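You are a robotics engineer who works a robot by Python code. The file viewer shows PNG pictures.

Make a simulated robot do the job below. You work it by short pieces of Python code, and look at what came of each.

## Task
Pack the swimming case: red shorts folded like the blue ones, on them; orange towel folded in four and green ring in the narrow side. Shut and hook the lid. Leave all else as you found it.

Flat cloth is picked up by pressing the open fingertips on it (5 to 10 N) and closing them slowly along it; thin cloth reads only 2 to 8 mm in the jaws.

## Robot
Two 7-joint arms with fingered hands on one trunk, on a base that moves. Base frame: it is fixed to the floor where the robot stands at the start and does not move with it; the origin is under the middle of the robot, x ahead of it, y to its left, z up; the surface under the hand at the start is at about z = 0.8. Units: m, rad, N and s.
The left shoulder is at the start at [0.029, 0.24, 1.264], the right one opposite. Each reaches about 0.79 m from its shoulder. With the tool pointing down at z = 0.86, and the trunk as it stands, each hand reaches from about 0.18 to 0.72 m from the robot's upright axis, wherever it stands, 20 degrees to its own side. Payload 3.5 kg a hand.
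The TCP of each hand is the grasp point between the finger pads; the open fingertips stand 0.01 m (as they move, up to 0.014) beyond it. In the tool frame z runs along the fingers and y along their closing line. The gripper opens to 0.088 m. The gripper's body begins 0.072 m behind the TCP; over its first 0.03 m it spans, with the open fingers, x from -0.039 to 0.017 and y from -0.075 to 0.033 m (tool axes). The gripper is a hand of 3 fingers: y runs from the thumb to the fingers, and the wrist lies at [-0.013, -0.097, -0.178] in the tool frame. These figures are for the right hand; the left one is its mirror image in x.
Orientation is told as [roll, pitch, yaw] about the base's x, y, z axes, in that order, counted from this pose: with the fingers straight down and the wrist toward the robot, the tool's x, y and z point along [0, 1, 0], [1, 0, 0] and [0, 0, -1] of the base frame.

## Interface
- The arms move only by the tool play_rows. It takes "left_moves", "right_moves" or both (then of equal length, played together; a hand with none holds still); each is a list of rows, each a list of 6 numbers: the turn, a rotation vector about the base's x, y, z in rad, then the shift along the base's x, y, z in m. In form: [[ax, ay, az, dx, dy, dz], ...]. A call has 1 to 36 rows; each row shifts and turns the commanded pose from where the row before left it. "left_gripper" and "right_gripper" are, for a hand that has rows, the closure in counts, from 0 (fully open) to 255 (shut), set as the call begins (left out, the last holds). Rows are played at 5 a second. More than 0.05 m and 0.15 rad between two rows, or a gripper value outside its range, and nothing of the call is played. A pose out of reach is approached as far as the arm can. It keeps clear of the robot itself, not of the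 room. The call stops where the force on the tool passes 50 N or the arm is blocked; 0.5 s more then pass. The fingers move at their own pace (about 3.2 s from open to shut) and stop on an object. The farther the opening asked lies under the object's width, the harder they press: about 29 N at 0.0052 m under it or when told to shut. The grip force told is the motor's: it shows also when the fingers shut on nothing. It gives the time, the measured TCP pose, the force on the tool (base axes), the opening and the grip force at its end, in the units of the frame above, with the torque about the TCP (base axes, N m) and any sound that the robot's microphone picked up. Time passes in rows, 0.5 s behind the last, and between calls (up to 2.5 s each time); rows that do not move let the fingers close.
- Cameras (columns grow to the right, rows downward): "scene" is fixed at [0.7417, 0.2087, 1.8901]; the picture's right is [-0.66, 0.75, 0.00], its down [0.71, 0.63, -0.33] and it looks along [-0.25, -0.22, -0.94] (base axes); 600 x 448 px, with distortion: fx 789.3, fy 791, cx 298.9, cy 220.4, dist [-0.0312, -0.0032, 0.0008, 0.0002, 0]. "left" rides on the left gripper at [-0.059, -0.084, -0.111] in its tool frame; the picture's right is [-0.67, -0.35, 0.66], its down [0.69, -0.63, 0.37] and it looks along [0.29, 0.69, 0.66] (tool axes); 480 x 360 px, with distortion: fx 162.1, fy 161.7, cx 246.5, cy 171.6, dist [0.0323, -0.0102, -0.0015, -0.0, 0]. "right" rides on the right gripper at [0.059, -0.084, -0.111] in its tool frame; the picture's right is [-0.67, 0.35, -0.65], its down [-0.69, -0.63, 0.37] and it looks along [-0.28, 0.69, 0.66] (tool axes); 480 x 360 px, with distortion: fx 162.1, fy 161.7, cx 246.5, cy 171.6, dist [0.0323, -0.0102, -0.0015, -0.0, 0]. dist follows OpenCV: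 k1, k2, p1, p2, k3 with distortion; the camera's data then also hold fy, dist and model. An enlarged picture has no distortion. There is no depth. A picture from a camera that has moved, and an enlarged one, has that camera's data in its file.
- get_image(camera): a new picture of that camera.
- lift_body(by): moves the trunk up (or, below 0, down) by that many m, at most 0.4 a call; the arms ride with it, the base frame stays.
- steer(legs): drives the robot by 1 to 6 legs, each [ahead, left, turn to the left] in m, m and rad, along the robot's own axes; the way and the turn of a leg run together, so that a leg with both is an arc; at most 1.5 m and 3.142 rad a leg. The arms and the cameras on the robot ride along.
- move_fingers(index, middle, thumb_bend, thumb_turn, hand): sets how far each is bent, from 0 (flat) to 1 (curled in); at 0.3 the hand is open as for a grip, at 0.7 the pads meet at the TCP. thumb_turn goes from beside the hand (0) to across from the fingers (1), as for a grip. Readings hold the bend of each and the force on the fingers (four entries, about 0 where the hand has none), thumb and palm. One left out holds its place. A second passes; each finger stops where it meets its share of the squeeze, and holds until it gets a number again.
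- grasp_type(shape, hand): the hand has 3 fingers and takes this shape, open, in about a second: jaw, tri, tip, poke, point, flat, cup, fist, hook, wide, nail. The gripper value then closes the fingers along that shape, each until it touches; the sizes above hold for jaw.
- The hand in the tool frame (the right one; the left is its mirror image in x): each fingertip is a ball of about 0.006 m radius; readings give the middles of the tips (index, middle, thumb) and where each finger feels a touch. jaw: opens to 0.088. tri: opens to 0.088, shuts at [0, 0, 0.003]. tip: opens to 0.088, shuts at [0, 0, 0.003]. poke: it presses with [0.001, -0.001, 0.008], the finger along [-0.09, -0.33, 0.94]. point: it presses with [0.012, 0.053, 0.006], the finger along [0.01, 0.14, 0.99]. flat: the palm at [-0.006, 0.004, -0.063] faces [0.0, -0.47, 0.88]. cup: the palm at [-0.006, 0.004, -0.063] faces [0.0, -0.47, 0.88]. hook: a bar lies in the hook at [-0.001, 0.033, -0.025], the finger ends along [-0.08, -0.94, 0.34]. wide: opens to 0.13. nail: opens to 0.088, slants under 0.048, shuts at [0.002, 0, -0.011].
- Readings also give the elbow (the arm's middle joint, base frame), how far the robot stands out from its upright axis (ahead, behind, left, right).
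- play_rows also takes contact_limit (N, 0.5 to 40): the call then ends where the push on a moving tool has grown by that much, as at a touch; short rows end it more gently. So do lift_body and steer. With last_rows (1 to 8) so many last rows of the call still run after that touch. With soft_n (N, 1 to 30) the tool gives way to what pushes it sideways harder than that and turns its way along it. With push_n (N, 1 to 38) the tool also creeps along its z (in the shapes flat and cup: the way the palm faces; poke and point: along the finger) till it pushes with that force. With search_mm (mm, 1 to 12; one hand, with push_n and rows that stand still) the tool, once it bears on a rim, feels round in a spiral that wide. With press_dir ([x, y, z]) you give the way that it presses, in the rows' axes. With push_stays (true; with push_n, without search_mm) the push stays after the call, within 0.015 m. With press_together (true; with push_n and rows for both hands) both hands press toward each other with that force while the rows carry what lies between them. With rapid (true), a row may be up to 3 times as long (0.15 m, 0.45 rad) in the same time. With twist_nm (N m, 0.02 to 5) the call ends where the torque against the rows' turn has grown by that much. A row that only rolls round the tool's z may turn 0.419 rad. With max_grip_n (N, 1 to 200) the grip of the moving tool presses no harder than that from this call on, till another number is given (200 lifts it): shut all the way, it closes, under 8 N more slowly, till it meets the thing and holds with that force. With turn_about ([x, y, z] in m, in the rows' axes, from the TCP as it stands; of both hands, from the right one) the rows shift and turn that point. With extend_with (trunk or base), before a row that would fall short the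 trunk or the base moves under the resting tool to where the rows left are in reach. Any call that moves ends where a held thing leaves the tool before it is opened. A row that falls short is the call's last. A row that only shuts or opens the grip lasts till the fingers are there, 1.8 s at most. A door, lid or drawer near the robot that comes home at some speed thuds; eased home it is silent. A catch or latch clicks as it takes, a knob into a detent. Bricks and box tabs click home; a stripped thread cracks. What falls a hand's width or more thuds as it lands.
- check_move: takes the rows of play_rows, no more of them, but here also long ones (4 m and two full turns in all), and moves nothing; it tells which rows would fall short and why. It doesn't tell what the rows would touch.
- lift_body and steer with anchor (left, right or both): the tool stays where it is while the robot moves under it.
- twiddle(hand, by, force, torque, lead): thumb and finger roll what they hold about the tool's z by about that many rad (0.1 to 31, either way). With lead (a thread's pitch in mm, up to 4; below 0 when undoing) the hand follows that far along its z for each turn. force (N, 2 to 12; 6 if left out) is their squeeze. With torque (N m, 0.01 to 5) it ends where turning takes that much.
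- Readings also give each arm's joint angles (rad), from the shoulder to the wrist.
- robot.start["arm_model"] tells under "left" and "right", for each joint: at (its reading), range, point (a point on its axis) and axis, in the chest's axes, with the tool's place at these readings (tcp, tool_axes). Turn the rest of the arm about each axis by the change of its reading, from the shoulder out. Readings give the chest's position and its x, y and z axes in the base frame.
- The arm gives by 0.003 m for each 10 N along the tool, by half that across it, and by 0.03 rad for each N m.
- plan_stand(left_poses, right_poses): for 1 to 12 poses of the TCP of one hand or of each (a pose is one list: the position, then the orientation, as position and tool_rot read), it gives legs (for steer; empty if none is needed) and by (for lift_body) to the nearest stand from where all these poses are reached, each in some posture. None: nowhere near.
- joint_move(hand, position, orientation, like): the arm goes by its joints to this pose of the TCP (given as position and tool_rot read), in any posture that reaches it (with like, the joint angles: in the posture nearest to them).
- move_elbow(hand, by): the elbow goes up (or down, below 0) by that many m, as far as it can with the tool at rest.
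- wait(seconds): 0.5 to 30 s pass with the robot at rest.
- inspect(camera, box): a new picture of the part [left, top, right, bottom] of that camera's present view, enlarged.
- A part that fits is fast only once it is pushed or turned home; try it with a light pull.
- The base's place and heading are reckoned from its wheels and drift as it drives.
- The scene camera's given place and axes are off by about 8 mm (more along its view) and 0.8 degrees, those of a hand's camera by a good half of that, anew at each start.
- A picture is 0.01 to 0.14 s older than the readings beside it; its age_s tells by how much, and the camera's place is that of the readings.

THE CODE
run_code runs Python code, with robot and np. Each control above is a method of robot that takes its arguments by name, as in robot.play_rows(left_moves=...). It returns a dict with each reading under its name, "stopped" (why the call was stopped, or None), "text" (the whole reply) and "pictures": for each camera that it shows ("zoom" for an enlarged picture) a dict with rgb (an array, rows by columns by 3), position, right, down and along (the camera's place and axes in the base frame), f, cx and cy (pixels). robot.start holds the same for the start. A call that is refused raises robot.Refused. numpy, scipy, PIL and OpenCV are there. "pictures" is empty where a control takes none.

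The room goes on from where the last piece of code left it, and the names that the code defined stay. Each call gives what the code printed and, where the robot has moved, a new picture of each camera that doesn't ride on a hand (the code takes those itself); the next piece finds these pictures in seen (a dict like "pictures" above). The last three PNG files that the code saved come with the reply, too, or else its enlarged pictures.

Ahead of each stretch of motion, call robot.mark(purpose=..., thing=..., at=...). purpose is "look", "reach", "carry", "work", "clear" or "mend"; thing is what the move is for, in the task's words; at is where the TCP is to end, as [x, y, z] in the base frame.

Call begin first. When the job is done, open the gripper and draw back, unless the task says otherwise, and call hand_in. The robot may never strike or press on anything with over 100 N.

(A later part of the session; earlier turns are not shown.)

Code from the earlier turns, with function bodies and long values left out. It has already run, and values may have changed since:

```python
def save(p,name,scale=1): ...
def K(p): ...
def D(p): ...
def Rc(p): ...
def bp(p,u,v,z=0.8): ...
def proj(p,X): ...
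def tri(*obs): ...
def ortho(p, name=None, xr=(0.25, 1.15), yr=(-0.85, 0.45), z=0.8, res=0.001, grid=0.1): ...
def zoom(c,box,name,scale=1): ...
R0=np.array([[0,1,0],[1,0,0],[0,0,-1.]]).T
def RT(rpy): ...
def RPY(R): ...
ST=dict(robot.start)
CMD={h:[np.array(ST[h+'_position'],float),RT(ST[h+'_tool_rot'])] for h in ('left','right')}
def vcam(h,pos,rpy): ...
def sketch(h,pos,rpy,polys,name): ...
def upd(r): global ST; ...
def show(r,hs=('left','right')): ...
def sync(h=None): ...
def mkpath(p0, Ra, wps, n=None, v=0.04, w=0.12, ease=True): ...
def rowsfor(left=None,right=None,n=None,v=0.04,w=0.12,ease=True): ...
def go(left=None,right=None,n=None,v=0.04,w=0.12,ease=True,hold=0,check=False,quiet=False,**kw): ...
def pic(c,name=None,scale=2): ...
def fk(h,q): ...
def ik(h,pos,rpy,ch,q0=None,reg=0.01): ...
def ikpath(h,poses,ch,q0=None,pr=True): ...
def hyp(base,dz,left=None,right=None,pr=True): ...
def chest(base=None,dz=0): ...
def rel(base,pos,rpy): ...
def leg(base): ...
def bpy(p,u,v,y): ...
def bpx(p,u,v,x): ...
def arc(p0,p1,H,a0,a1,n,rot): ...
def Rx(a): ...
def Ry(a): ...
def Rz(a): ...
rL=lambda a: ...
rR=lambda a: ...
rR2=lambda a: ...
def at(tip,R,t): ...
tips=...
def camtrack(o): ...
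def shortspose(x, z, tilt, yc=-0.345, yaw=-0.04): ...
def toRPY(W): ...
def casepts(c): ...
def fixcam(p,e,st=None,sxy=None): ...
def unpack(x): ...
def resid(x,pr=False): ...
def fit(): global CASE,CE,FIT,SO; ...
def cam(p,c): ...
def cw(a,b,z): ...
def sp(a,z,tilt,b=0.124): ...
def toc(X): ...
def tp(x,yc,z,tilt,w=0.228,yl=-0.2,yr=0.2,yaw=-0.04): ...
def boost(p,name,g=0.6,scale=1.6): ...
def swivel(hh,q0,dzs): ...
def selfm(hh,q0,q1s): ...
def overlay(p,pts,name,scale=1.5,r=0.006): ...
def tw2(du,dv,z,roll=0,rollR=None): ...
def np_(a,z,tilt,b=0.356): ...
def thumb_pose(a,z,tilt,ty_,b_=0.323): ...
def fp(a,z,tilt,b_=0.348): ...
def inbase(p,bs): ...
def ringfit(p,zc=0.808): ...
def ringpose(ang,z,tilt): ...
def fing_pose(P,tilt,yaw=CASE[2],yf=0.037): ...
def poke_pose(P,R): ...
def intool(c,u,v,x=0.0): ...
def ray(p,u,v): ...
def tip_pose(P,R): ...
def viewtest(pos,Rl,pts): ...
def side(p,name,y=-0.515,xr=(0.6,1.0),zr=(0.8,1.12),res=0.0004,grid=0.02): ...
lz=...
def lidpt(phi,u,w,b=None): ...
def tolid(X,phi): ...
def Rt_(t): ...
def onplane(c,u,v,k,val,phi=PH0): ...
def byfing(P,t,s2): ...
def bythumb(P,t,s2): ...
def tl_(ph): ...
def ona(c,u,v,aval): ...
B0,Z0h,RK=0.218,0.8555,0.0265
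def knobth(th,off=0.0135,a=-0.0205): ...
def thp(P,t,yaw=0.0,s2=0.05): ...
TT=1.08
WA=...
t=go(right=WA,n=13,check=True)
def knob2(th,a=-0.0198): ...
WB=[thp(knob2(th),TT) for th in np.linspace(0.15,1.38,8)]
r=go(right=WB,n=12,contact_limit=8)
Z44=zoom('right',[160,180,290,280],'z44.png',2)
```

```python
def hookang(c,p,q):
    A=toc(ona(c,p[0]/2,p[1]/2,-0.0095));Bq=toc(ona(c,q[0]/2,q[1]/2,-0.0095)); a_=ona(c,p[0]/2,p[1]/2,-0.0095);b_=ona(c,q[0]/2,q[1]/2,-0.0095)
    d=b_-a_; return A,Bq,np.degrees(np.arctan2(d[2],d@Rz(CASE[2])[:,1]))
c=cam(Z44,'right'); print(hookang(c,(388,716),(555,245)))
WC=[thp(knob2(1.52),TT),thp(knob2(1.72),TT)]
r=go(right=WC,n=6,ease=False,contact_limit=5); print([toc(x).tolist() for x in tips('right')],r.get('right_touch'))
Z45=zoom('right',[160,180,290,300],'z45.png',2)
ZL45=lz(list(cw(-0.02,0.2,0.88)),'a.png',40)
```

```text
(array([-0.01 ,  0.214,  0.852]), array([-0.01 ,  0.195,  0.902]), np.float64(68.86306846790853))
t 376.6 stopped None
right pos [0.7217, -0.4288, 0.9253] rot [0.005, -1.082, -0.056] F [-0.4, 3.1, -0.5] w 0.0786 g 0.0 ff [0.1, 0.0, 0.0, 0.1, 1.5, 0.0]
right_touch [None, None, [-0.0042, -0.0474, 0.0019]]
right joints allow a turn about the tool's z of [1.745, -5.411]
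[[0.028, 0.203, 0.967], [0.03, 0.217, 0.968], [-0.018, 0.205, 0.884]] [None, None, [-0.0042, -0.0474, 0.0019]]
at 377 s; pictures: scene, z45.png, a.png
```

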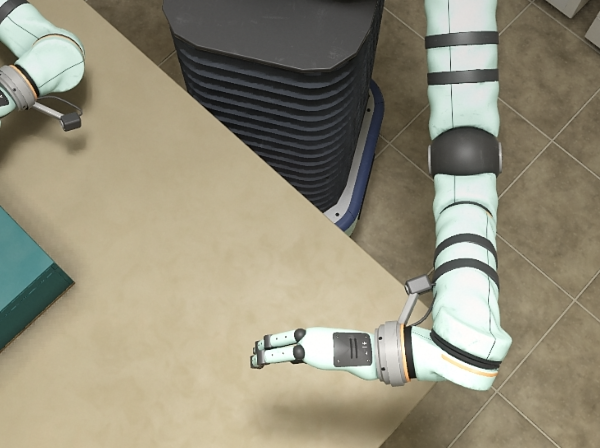

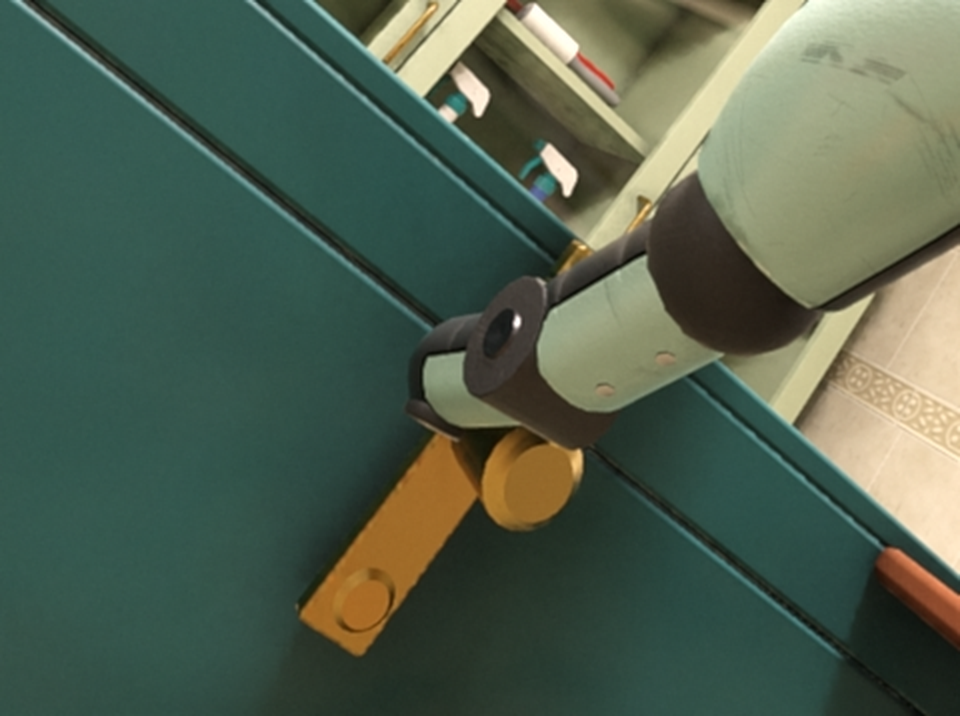

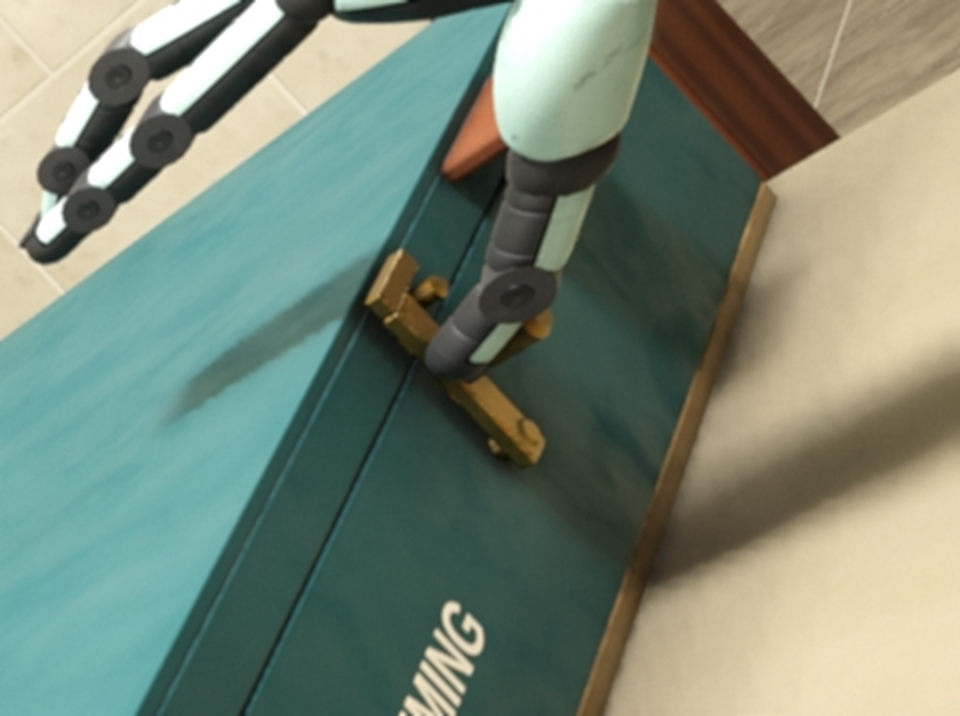

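```python
c=cam(Z45,'right'); print(hookang(c,(299,610),(436,434)),hookang(c,(358,657),(478,497)),hookang(c,(299,610),(578,243)))
print([toc(ona(c,u/2,v/2,-0.027)).tolist() for u,v in ((536,482),)], toc(ona(c,364/2,600/2,-0.0095)))
print(ST['right_fingertips'],ST['right_bend'])
```

```text
(array([-0.01 ,  0.213,  0.85 ]), array([-0.01 ,  0.213,  0.876]), np.float64(90.76253481026384)) (array([-0.01 ,  0.224,  0.849]), array([-0.009,  0.224,  0.873]), np.float64(90.9433418637697)) (array([-0.01 ,  0.213,  0.85 ]), array([-0.01 ,  0.213,  0.907]), np.float64(89.90931738191016))
[[-0.027, 0.219, 0.881]] [-0.01   0.219  0.855]
[[0.0054, 0.0487, 0.0021], [-0.0091, 0.0501, 0.0036], [0.0023, -0.0458, 0.0011]] [0.3, 0.3, 0.38, 0.96]
at 377 s; pictures: none, as the robot has not moved
```

```python
P,Rq=CMD['right']
WD=[(P+np.array([-0.002,0.009,-0.001]),Rq),(P+np.array([-0.035,0.022,0.003]),Rq),(np.array([0.645,-0.29,0.975]),Rz(-0.046)@Ry(-0.7)@R0)]
Wl=[(np.array([0.61,0.13,1.04]),CMD['left'][1])]
t=go(left=Wl,right=WD,v=0.02,check=True)
if 'every row' in t:
    robot.mark(purpose='clear',thing='hook',at=list(WD[-1][0]))
    r=go(left=Wl,right=WD,v=0.02,hold=1,left_gripper=0); print(r['right_elbow'],r['left_elbow'])
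    B46=pic('right','b46.png')
    ZL46=lz(list(cw(-0.01,0.22,0.88)),'a.png',40)
    L46=pic('left','l46.png')
```

```text
every row is in reach
left fingertips at the last pose, as now bent (base frame): [[0.62, 0.114, 1.053], [0.63, 0.123, 1.052], [0.597, 0.145, 1.022]]
right fingertips at the last pose, as now bent (base frame): [[0.684, -0.287, 1.004], [0.685, -0.301, 1.003], [0.613, -0.287, 0.944]]
t 382.8 stopped None
left pos [0.6088, 0.1311, 1.0396] rot [-0.007, -0.7, -0.799] F [2.2, -0.4, 2.9] w 0.0821 g 0.1 ff [0.0, 0.0, 0.0, 0.0, 0.0, 0.0]
right pos [0.6455, -0.29, 0.9732] rot [0.002, -0.703, -0.049] F [-0.3, -0.5, 0.3] w 0.0829 g 0.1 ff [0.0, 0.0, 0.0, 0.0, 0.0, 0.0]
left joints allow a turn about the tool's z of [1.047, -2.618]
right joints allow a turn about the tool's z of [1.047, -0.524]
[0.492, -0.541, 0.903] [0.272, 0.123, 0.995]
at 383 s; pictures: scene, b46.png, a.png, l46.png
```

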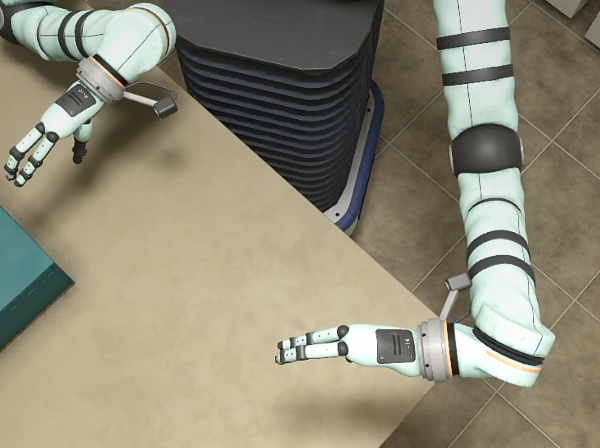

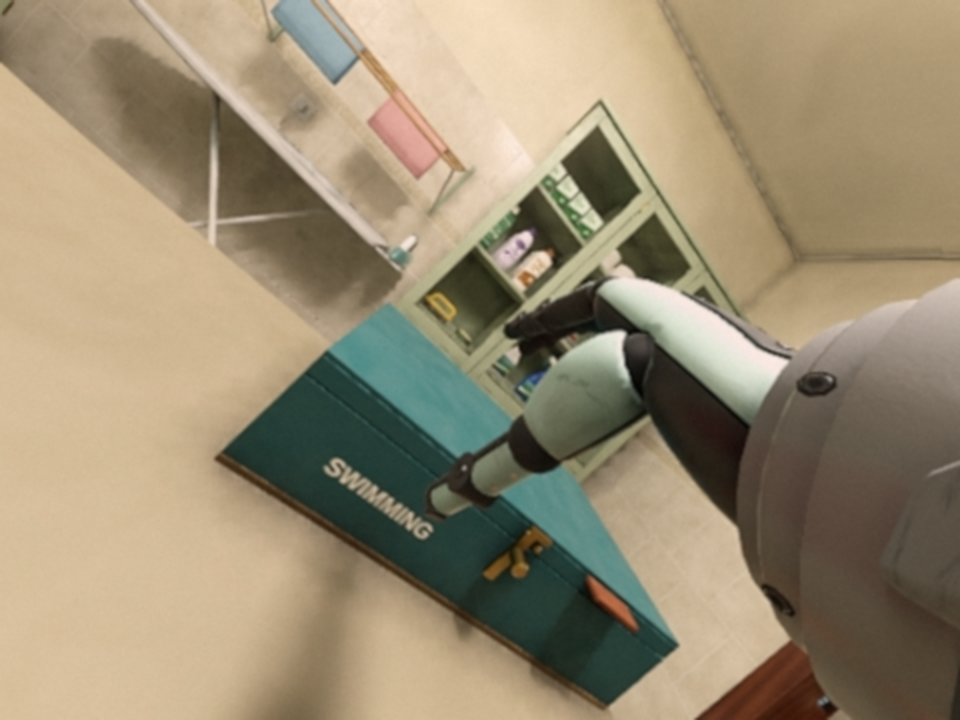

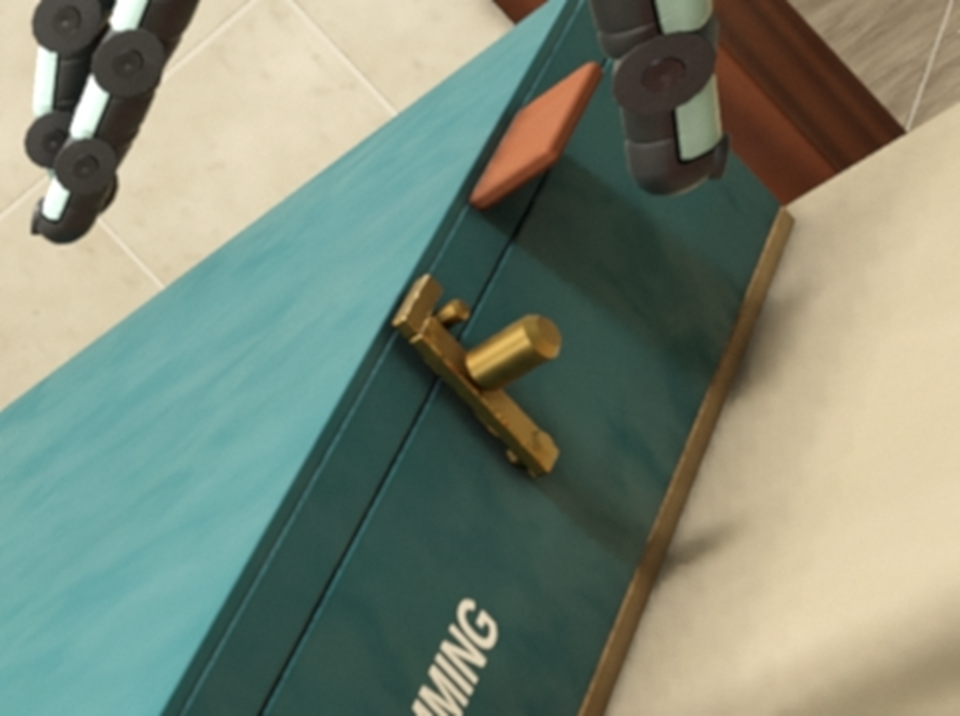

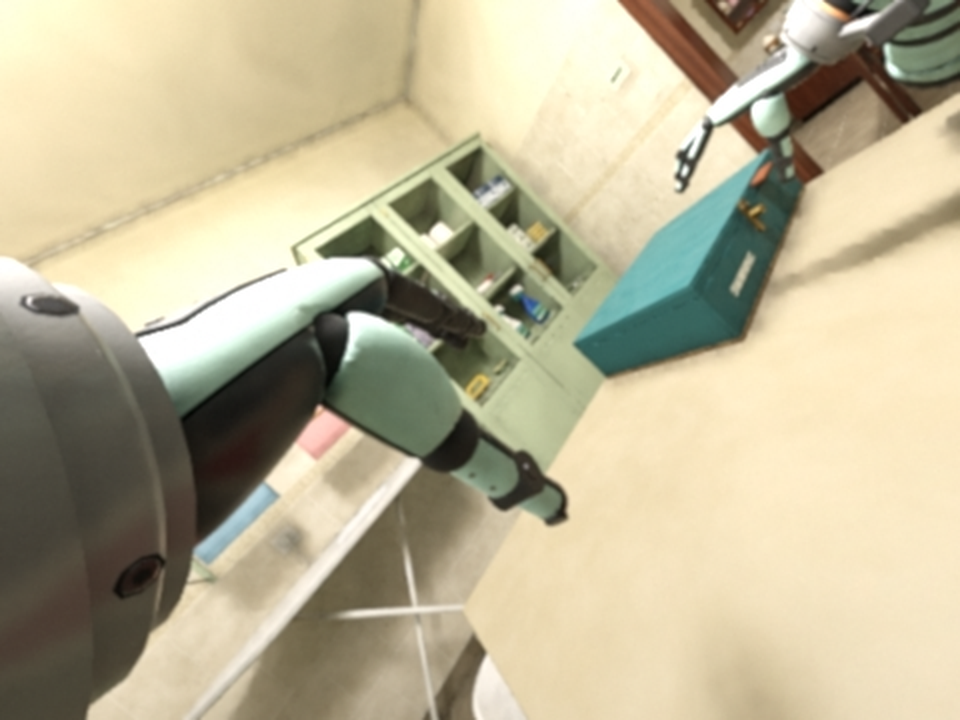

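```python
ZF=zoom('right',[220,245,300,305],'zf.png',2)
S=pic('scene')
ortho(cam(S,'scene'),'a.png',xr=(0.55,0.95),yr=(-0.45,-0.05),z=0.80,res=0.0007,grid=0.05);
```

```text
at 383 s; pictures: zf.png, a.png
```

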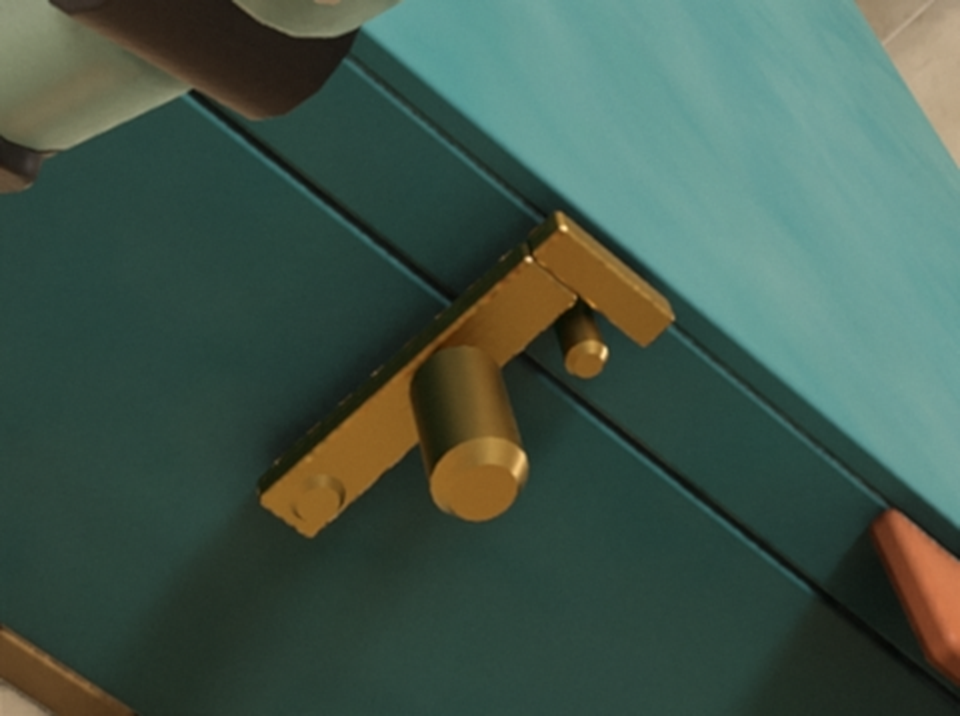

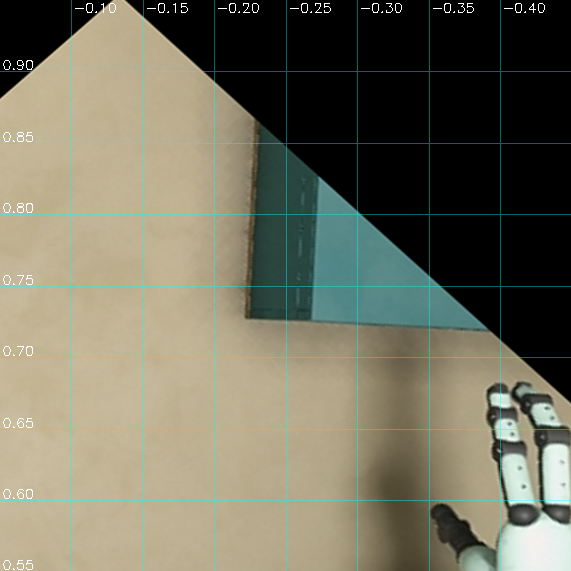

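Request:
hand_in()

```text
Handed in.
```

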